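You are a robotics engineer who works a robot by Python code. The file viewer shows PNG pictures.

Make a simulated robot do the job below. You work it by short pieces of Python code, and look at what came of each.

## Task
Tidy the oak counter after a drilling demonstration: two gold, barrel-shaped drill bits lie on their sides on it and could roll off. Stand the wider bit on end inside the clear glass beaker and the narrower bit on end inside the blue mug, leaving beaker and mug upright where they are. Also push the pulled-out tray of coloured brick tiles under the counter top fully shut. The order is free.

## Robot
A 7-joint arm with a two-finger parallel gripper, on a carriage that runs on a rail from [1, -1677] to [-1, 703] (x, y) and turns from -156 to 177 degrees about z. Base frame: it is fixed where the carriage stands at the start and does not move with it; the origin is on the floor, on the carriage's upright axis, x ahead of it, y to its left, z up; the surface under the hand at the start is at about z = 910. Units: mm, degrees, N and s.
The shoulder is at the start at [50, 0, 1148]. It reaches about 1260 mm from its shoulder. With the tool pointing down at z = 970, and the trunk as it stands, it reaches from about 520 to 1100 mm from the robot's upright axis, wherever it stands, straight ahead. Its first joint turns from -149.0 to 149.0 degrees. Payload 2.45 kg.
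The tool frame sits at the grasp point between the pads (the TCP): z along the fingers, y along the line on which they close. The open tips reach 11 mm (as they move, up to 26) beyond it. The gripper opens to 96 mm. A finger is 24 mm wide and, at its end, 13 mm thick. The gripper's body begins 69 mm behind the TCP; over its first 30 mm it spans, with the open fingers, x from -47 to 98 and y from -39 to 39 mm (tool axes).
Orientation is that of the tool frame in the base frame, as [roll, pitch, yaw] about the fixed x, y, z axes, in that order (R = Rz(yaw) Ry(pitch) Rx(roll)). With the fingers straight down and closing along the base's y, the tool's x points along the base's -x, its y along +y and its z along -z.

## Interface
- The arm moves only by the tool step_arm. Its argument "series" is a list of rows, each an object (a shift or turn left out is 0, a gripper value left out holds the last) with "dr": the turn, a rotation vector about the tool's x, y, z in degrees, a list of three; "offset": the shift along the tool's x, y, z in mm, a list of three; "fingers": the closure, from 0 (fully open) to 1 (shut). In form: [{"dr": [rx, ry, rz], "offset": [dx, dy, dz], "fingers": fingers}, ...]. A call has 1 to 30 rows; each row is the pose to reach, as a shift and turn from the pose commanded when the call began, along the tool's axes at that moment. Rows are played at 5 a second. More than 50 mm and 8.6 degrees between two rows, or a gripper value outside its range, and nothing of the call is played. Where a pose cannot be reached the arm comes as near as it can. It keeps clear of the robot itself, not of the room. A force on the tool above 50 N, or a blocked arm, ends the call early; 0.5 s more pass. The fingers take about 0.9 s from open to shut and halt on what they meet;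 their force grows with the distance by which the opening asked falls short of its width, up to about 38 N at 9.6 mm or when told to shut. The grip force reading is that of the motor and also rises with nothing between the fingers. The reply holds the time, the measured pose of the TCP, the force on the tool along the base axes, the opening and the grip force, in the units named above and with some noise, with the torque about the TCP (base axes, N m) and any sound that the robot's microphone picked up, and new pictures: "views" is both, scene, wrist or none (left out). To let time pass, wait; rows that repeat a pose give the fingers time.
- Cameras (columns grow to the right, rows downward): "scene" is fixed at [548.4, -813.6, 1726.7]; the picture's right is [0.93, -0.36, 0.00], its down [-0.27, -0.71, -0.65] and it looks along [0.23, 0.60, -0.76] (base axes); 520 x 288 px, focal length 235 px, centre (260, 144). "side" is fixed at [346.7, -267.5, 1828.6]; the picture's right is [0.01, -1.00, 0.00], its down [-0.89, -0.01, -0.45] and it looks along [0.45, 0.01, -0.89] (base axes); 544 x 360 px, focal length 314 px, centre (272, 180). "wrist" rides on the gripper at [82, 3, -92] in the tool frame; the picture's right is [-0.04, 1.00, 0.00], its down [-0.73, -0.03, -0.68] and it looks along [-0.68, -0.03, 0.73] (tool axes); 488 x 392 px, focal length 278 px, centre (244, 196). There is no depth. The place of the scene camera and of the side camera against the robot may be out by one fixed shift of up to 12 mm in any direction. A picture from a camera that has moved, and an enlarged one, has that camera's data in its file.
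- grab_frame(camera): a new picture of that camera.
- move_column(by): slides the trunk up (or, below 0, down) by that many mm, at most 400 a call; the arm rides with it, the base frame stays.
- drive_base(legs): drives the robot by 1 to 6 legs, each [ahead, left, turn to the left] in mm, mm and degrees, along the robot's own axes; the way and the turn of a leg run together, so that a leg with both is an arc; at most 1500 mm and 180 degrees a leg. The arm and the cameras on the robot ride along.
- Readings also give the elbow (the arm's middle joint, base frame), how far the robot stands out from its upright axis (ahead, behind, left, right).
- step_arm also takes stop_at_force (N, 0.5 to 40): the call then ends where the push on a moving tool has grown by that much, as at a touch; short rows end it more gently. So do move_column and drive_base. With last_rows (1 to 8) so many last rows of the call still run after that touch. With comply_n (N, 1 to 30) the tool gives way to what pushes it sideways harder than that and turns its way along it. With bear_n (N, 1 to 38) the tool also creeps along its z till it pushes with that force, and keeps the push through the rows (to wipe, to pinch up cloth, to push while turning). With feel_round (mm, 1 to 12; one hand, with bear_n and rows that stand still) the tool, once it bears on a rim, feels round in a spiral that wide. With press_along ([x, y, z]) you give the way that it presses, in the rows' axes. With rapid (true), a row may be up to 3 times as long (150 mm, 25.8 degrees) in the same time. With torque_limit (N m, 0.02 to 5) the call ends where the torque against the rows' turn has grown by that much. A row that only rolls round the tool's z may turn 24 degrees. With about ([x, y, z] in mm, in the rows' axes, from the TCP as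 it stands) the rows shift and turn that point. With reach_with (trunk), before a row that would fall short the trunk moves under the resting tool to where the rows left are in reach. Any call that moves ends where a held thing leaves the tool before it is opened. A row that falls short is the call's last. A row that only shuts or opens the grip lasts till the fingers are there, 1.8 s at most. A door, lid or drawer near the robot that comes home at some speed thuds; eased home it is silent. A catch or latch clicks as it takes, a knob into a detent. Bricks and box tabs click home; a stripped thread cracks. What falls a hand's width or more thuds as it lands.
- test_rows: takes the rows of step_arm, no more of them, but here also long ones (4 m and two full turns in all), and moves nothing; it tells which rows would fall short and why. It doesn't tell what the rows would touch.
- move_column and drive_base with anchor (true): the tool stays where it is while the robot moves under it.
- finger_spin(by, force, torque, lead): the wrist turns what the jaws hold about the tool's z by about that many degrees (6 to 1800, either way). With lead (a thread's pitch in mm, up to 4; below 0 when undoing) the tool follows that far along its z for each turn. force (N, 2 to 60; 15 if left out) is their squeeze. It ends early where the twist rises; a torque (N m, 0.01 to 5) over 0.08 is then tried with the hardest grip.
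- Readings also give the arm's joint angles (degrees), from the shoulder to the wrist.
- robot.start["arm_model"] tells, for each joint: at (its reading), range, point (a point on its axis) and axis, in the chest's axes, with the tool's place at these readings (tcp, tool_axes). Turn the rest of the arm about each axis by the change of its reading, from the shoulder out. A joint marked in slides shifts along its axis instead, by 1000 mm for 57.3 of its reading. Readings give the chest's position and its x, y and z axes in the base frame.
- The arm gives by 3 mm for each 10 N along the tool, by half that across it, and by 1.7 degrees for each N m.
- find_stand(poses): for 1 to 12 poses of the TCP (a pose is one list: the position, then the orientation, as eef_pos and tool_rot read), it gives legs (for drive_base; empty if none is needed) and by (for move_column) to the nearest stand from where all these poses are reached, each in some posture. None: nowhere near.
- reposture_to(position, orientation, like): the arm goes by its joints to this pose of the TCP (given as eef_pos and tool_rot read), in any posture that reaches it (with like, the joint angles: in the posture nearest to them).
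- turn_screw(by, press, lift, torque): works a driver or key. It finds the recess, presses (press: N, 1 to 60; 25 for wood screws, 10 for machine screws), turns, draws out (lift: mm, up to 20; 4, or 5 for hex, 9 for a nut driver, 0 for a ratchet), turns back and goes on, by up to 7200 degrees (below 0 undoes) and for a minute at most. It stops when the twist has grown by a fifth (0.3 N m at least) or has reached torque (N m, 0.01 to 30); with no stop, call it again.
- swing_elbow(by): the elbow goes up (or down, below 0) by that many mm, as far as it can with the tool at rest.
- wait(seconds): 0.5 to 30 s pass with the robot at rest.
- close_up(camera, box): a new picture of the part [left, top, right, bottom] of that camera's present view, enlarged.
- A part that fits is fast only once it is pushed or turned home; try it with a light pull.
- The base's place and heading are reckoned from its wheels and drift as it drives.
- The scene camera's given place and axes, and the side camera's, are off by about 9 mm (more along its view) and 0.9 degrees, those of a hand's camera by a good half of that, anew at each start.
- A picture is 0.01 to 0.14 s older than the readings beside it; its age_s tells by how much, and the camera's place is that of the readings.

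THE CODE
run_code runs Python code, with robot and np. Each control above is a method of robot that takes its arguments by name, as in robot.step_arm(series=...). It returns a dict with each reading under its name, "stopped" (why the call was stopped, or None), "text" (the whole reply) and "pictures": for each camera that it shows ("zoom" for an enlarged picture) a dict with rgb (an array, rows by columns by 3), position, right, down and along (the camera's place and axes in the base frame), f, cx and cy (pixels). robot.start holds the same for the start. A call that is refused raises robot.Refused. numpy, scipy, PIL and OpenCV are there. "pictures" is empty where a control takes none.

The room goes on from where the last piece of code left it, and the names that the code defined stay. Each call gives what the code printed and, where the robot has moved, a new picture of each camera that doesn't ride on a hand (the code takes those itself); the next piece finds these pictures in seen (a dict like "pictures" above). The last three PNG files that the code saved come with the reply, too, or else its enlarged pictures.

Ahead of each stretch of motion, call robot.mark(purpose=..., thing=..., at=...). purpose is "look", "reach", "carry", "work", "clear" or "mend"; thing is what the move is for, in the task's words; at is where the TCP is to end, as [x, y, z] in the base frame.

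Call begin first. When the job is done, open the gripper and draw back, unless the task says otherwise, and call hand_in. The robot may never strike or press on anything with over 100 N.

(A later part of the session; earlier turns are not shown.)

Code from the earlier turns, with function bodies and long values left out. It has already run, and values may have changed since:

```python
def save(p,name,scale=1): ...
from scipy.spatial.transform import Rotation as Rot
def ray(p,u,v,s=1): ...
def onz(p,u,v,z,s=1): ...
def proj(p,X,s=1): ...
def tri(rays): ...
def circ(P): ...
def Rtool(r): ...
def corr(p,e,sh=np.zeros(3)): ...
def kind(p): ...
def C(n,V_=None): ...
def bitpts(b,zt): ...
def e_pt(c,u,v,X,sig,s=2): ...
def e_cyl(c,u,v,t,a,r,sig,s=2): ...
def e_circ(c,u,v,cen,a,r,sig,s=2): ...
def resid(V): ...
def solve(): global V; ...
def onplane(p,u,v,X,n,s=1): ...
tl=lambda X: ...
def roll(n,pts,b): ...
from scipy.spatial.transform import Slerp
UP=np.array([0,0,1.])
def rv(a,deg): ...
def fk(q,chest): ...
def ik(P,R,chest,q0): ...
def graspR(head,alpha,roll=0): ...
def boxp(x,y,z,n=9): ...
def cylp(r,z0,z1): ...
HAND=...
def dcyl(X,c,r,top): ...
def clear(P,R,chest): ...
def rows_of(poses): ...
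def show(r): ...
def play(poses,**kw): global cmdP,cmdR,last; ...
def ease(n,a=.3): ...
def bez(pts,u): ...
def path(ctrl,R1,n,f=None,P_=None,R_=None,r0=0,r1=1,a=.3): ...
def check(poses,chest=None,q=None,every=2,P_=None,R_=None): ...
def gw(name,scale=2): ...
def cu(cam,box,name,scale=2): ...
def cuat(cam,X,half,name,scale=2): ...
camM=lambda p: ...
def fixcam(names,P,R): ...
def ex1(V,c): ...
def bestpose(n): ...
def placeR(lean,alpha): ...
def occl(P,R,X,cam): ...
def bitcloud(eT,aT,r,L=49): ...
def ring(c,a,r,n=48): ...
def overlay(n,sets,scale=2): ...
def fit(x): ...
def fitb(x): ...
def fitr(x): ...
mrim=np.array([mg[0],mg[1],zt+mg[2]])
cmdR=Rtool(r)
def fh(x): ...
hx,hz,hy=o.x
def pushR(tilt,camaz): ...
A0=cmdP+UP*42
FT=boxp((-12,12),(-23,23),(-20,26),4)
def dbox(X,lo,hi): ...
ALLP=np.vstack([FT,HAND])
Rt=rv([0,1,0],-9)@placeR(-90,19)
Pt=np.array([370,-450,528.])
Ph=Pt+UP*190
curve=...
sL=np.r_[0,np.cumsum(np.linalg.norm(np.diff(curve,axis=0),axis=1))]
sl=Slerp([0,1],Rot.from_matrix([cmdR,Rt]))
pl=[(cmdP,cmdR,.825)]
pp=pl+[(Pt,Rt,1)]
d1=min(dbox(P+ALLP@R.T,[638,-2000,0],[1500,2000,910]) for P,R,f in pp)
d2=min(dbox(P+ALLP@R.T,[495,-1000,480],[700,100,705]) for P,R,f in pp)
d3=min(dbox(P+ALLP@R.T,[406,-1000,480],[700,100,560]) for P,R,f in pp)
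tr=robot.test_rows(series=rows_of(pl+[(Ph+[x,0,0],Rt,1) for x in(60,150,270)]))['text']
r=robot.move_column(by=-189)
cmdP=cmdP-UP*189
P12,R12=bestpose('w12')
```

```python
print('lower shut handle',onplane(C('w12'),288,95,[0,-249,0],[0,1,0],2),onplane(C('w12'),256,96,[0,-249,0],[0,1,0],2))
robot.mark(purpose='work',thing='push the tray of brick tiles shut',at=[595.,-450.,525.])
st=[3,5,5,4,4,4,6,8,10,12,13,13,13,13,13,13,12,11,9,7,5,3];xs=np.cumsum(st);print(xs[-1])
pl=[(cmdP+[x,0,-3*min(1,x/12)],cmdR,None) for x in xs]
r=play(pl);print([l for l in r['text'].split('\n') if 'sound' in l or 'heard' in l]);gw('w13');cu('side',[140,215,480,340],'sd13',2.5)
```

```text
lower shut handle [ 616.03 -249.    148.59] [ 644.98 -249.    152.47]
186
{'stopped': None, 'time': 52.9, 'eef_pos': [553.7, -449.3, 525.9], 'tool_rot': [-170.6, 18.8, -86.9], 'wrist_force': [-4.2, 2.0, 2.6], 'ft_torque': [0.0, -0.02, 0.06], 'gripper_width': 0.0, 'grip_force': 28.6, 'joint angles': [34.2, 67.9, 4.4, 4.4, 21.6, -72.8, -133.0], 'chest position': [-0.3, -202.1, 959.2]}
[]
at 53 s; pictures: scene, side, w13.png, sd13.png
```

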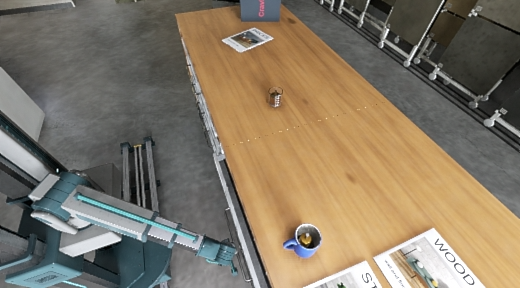

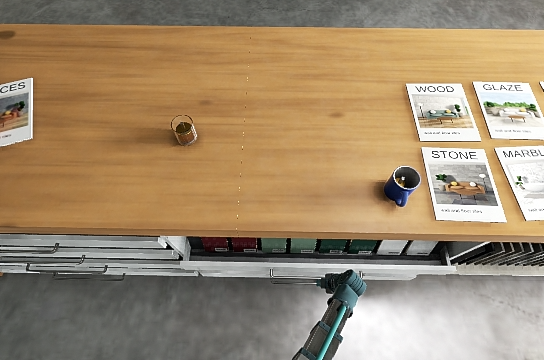

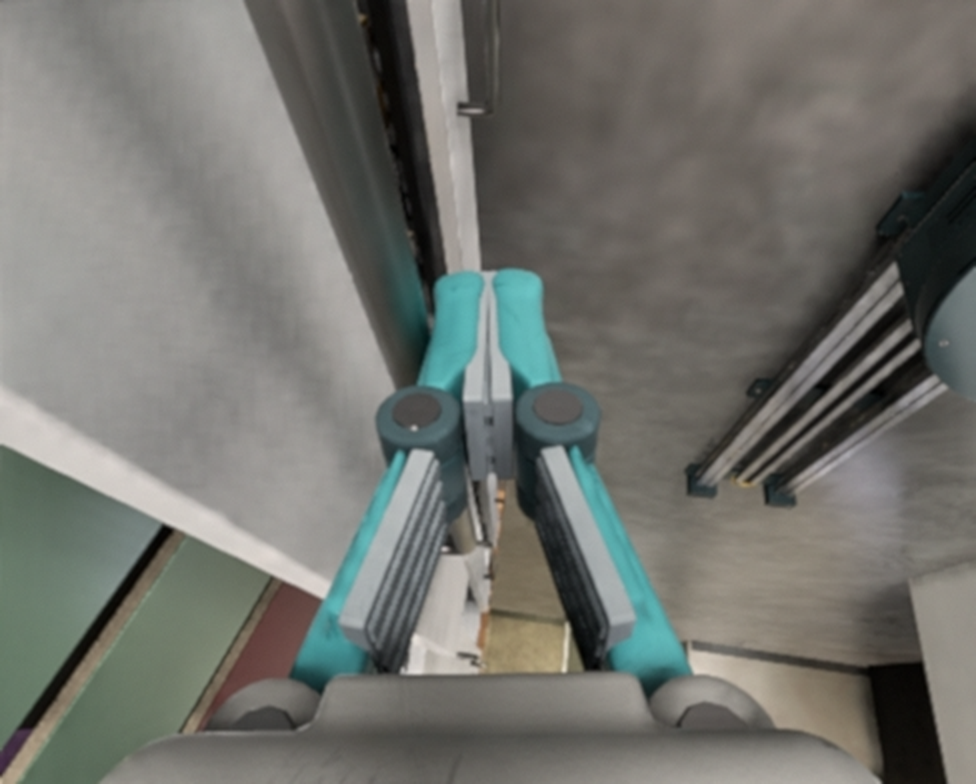

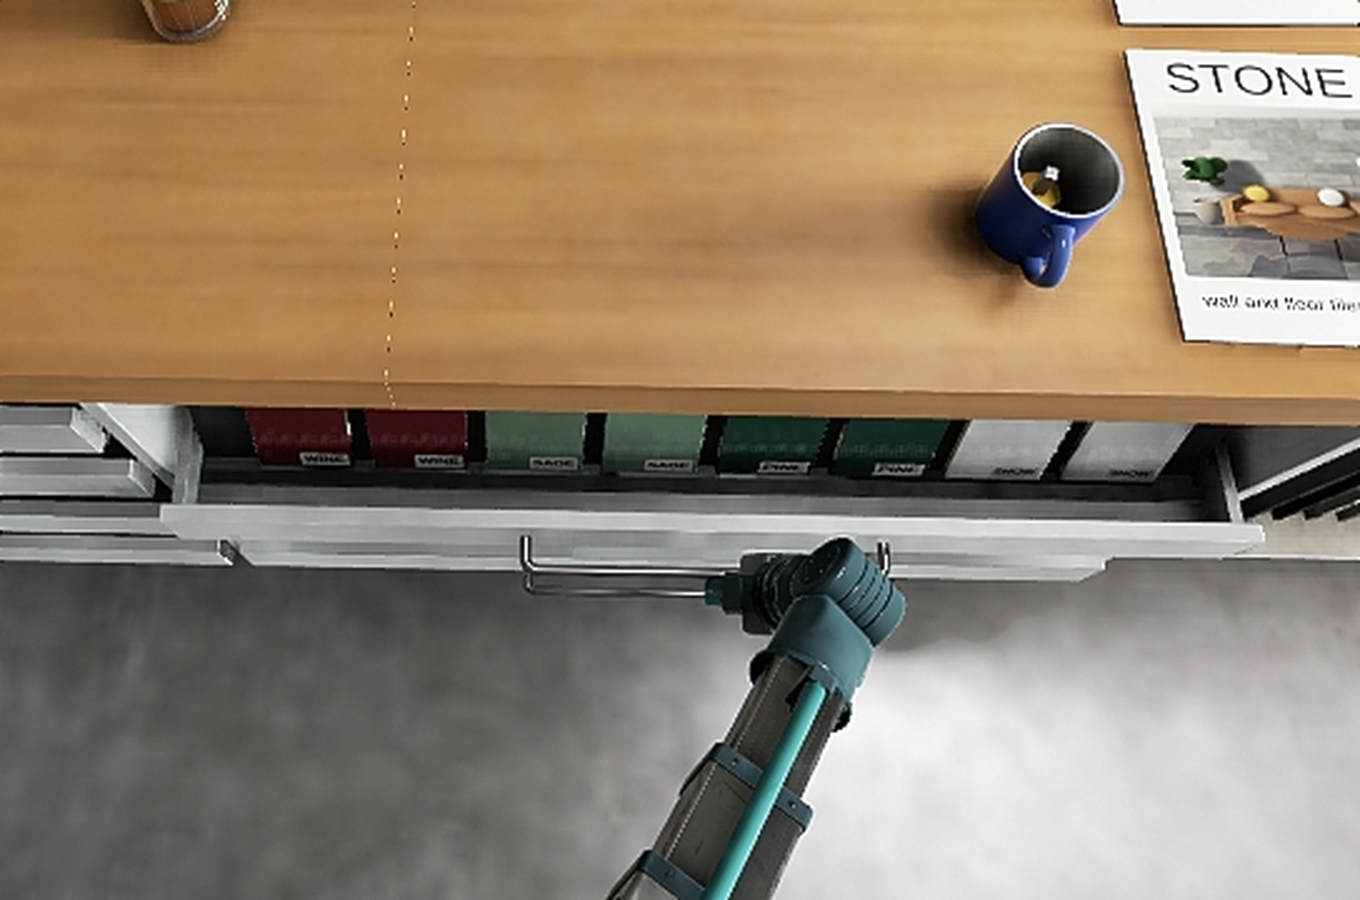

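```python
robot.mark(purpose='work',thing='push the tray of brick tiles shut',at=[596.,-450.,526.])
xs=np.cumsum([4,5,5,5,5,4,3,2]+[1.4]*18)
r=play([(cmdP+[x,0,0],cmdR,None) for x in xs],stop_at_force=12);gw('w14');cu('side',[140,215,480,340],'sd14',2.5);cu('side',[245,250,305,290],'sd14a')
```

```text
time: 56.5
eef_pos: [590.8, -449.6, 525.3]
tool_rot: [-170.6, 18.8, -86.8]
wrist_force: [-2.7, -0.8, 0.1]
ft_torque: [-0.05, 0.0, 0.0]
gripper_width: 0.0
grip_force: 28.0
joint angles: [32.2, 68.9, 5.2, 5.2, 21.6, -73.1, -130.7]
elbow: [478.0, -469.7, 765.6]
joints allow a turn about the tool's z of: [300.0, -40.0]
trunk travel left (down, up): [-464.0, 246.0]
robot x, y, heading: [-1.3, -204.7, 0.4]
stands out: [620.0, 219.0, 1115.0, 1685.0]
chest position: [-0.1, -202.2, 959.2]
chest axes: [[1.0, 0.0027, 0.0001], [-0.0027, 1.0, 0.0], [-0.0001, 0.0, 1.0]]
stopped in row 15: the force on the tool changed by as much as was asked; the commanded pose now lies on the row's line, as far along as the tool got
at 57 s; pictures: scene, side, w14.png, sd14.png, sd14a.png
```

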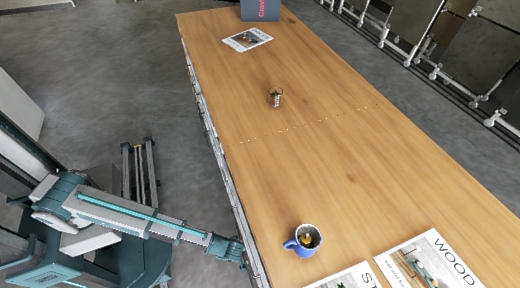

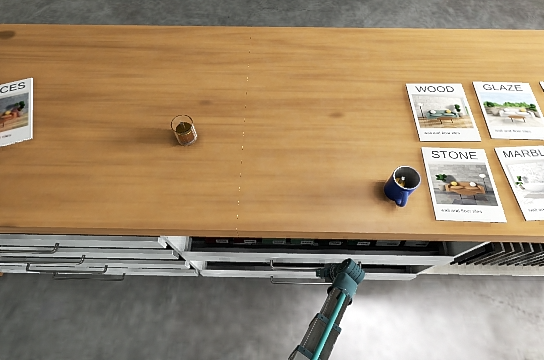

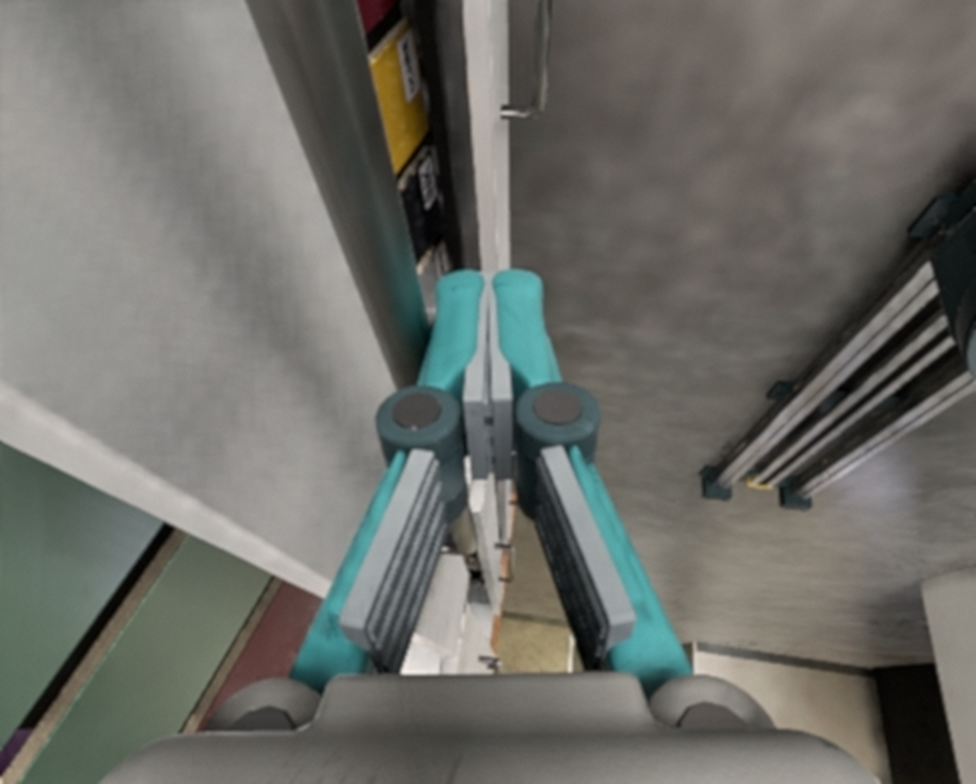

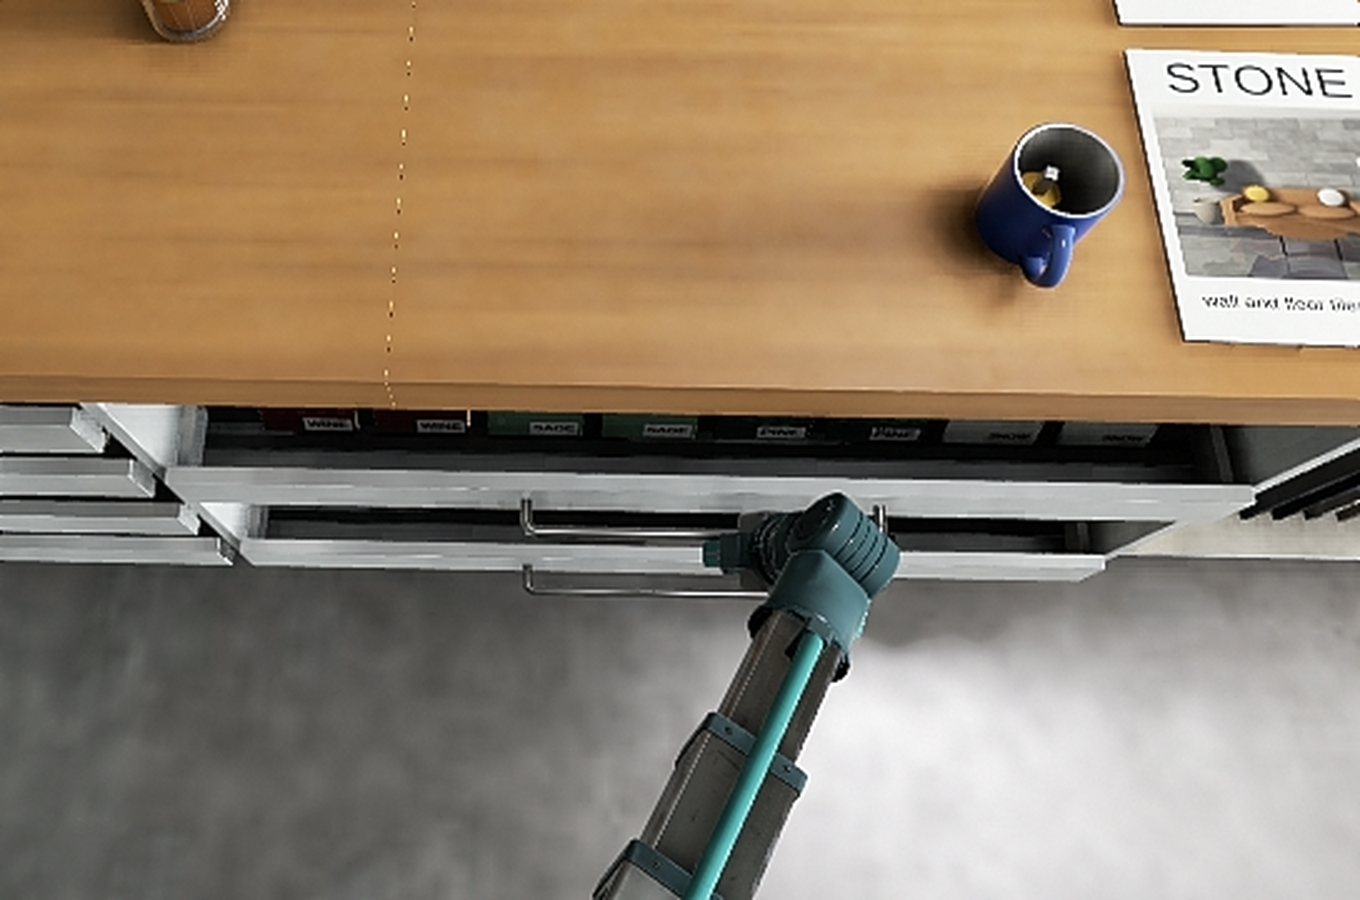

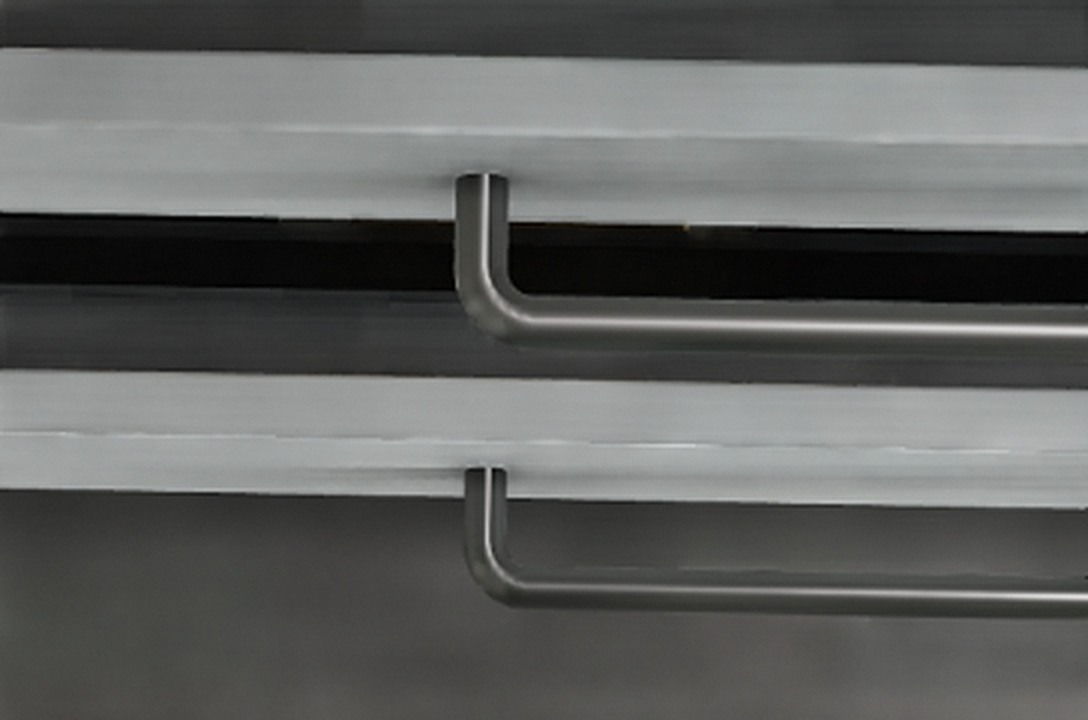

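```python
P14,R14=bestpose('w14');fixcam(['w14'],P14,R14)
print('upper bar',onz(C('sd14a'),800,326,hz,2))
X,er=tri([ray(C('sd14a'),492,587,2),ray(C('w14'),538,111,2),ray(C('w12'),287,95,2)]);print('lower corner',X,er,'lower bar',onz(C('sd14a'),800,595,X[2],2))
cu('side',[165,240,225,280],'endL');cu('side',[400,243,460,283],'endR')
```

```text
pose [[589.9, -449.0, 525.7], [590.8, -449.6, 525.3]] cmd [ 590.8 -449.6  525.3]
upper bar [ 612.15 -320.97  522.18]
lower corner [ 612.08 -252.    154.86] [0.9, 1.2, 1.8] lower bar [ 611.32 -337.74  154.86]
at 57 s; pictures: endL.png, endR.png
```

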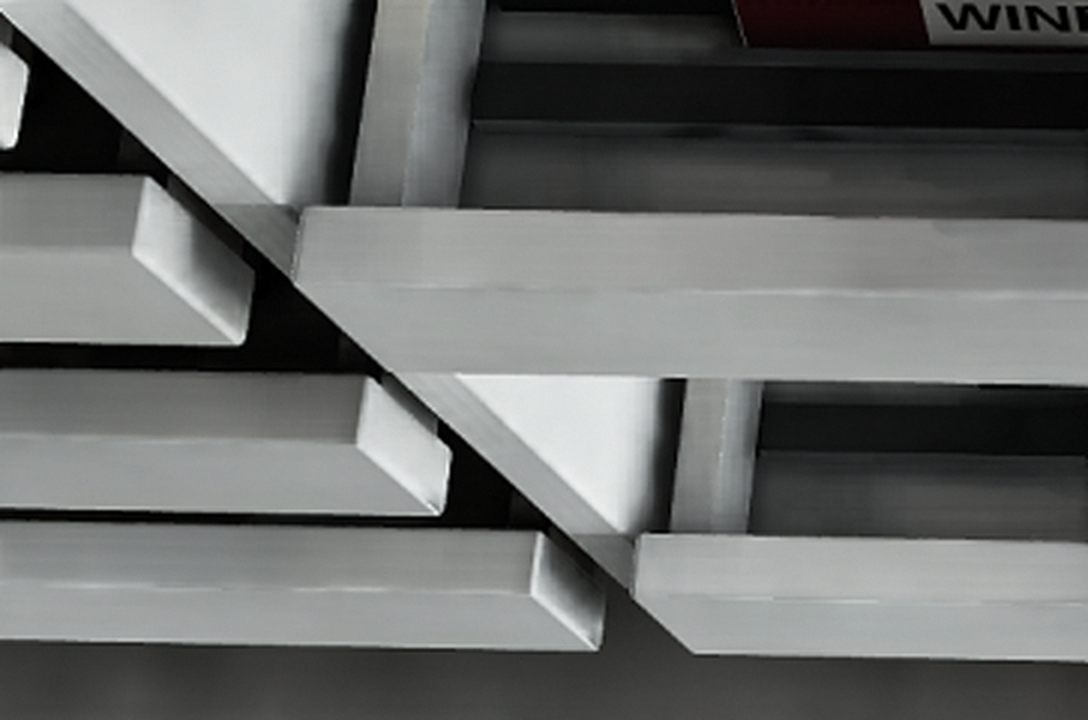

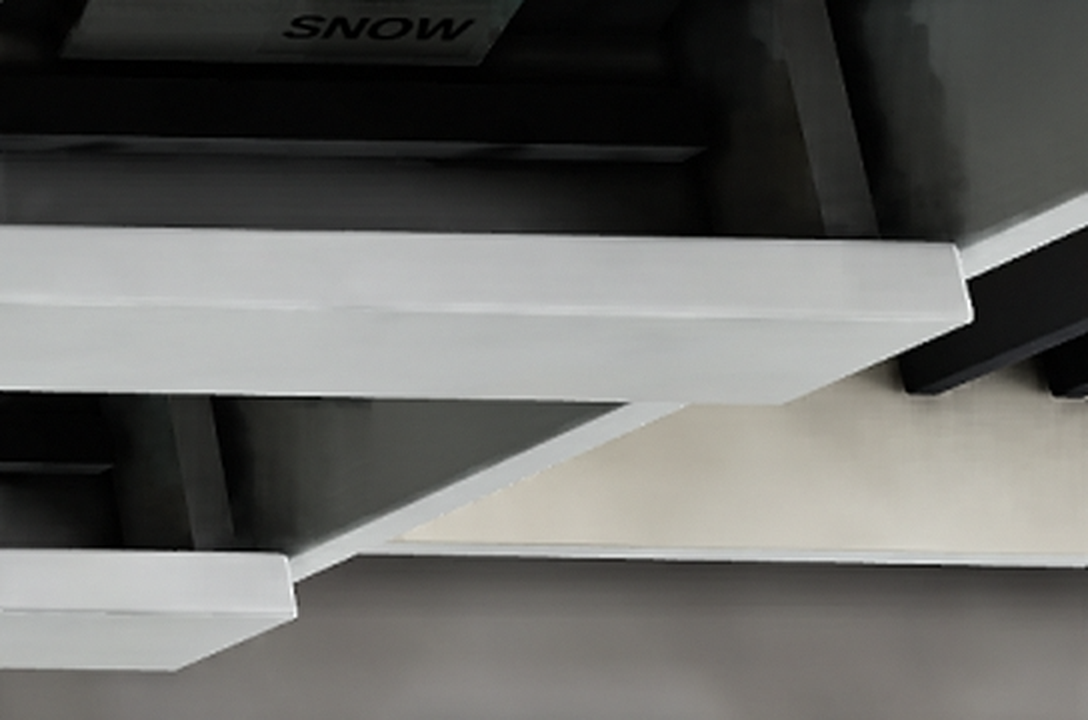

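```python
Pe=cmdP+[-160,-30,110]
pl=path([cmdP+[-100,0,5],Pe],cmdR,11,a=.45);x0=cmdP[0]
pl=[(P,R,float(np.clip(1-(x0-P[0]-35)/95,0,1))) for P,R,f in pl]
tr=robot.test_rows(series=rows_of(pl))['text'];print(tr)
if 'every row' in tr:
    robot.mark(purpose='clear',thing='shut tray of brick tiles',at=[float(x) for x in Pe])
    play(pl);cu('side',[165,240,225,280],'endL2');cu('side',[155,110,215,150],'bk_end');cu('scene',[266,220,338,260],'mug_end')
```

```text
every row is in reach
{'stopped': None, 'time': 59.1, 'eef_pos': [430.3, -479.2, 634.0], 'tool_rot': [-170.0, 18.6, -86.9], 'wrist_force': [-0.3, 0.0, -0.2], 'ft_torque': [0.01, 0.03, -0.03], 'gripper_width': 95.7, 'grip_force': 0.1, 'joint angles': [45.2, 75.9, 1.3, 1.3, 20.0, -83.7, -140.1], 'chest position': [-0.1, -202.2, 959.2]}
at 59 s; pictures: scene, side, endL2.png, bk_end.png, mug_end.png
```

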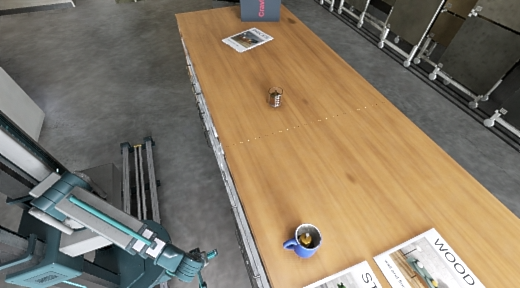

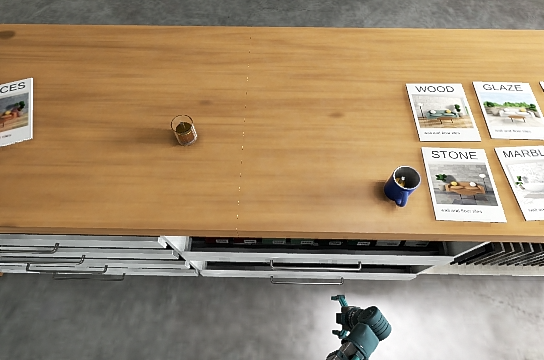

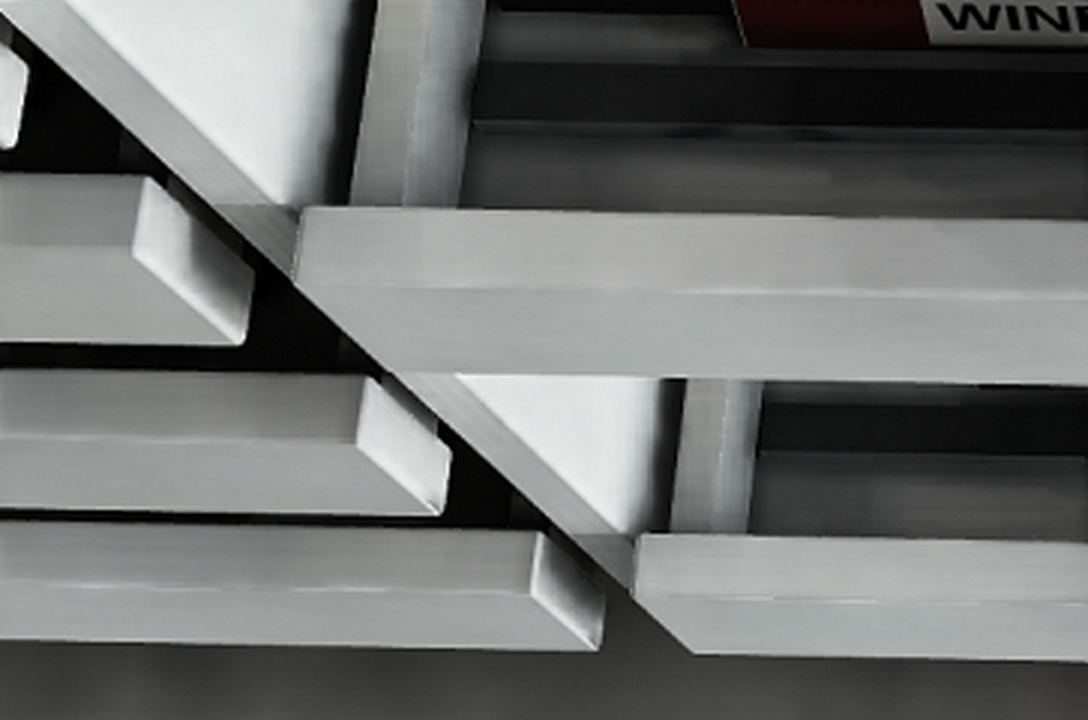

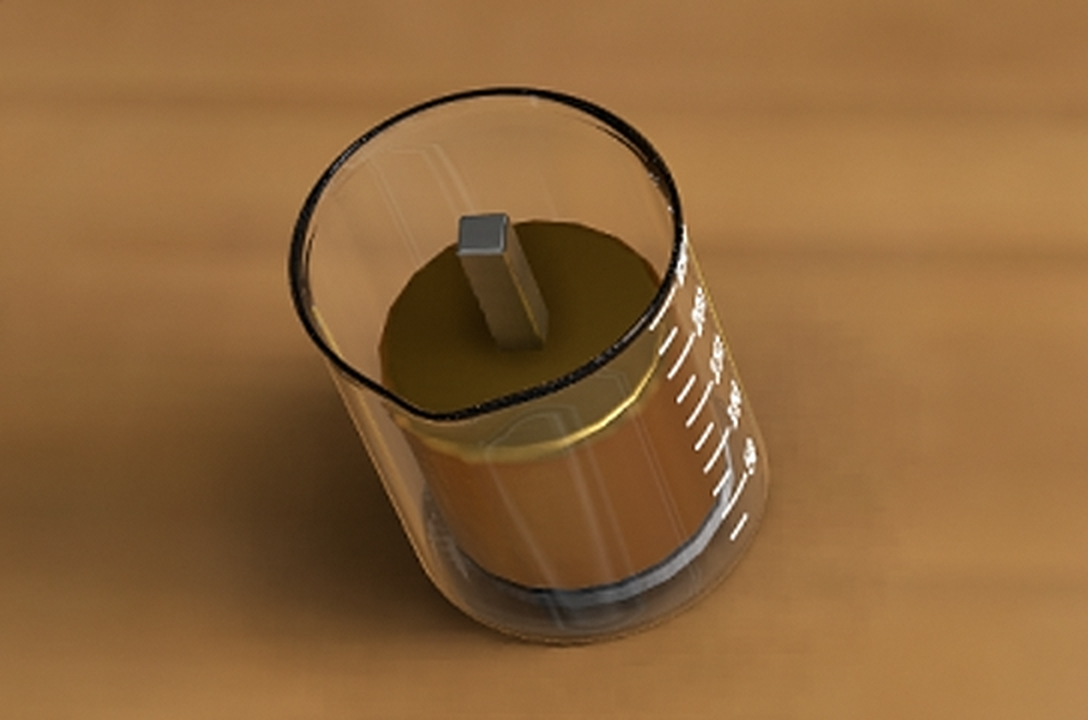

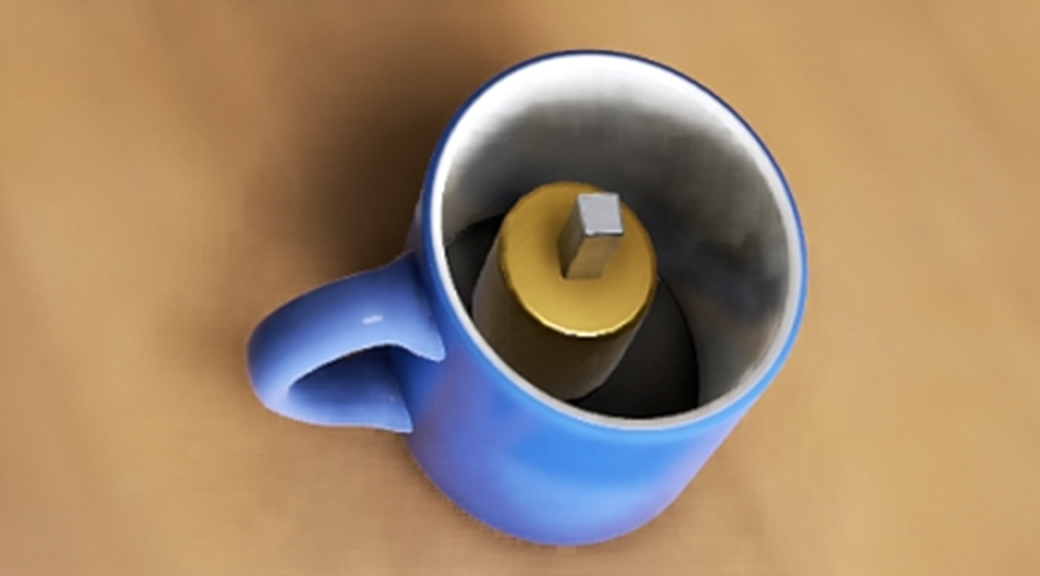

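Request:
hand_in()

```text
Handed in.
```

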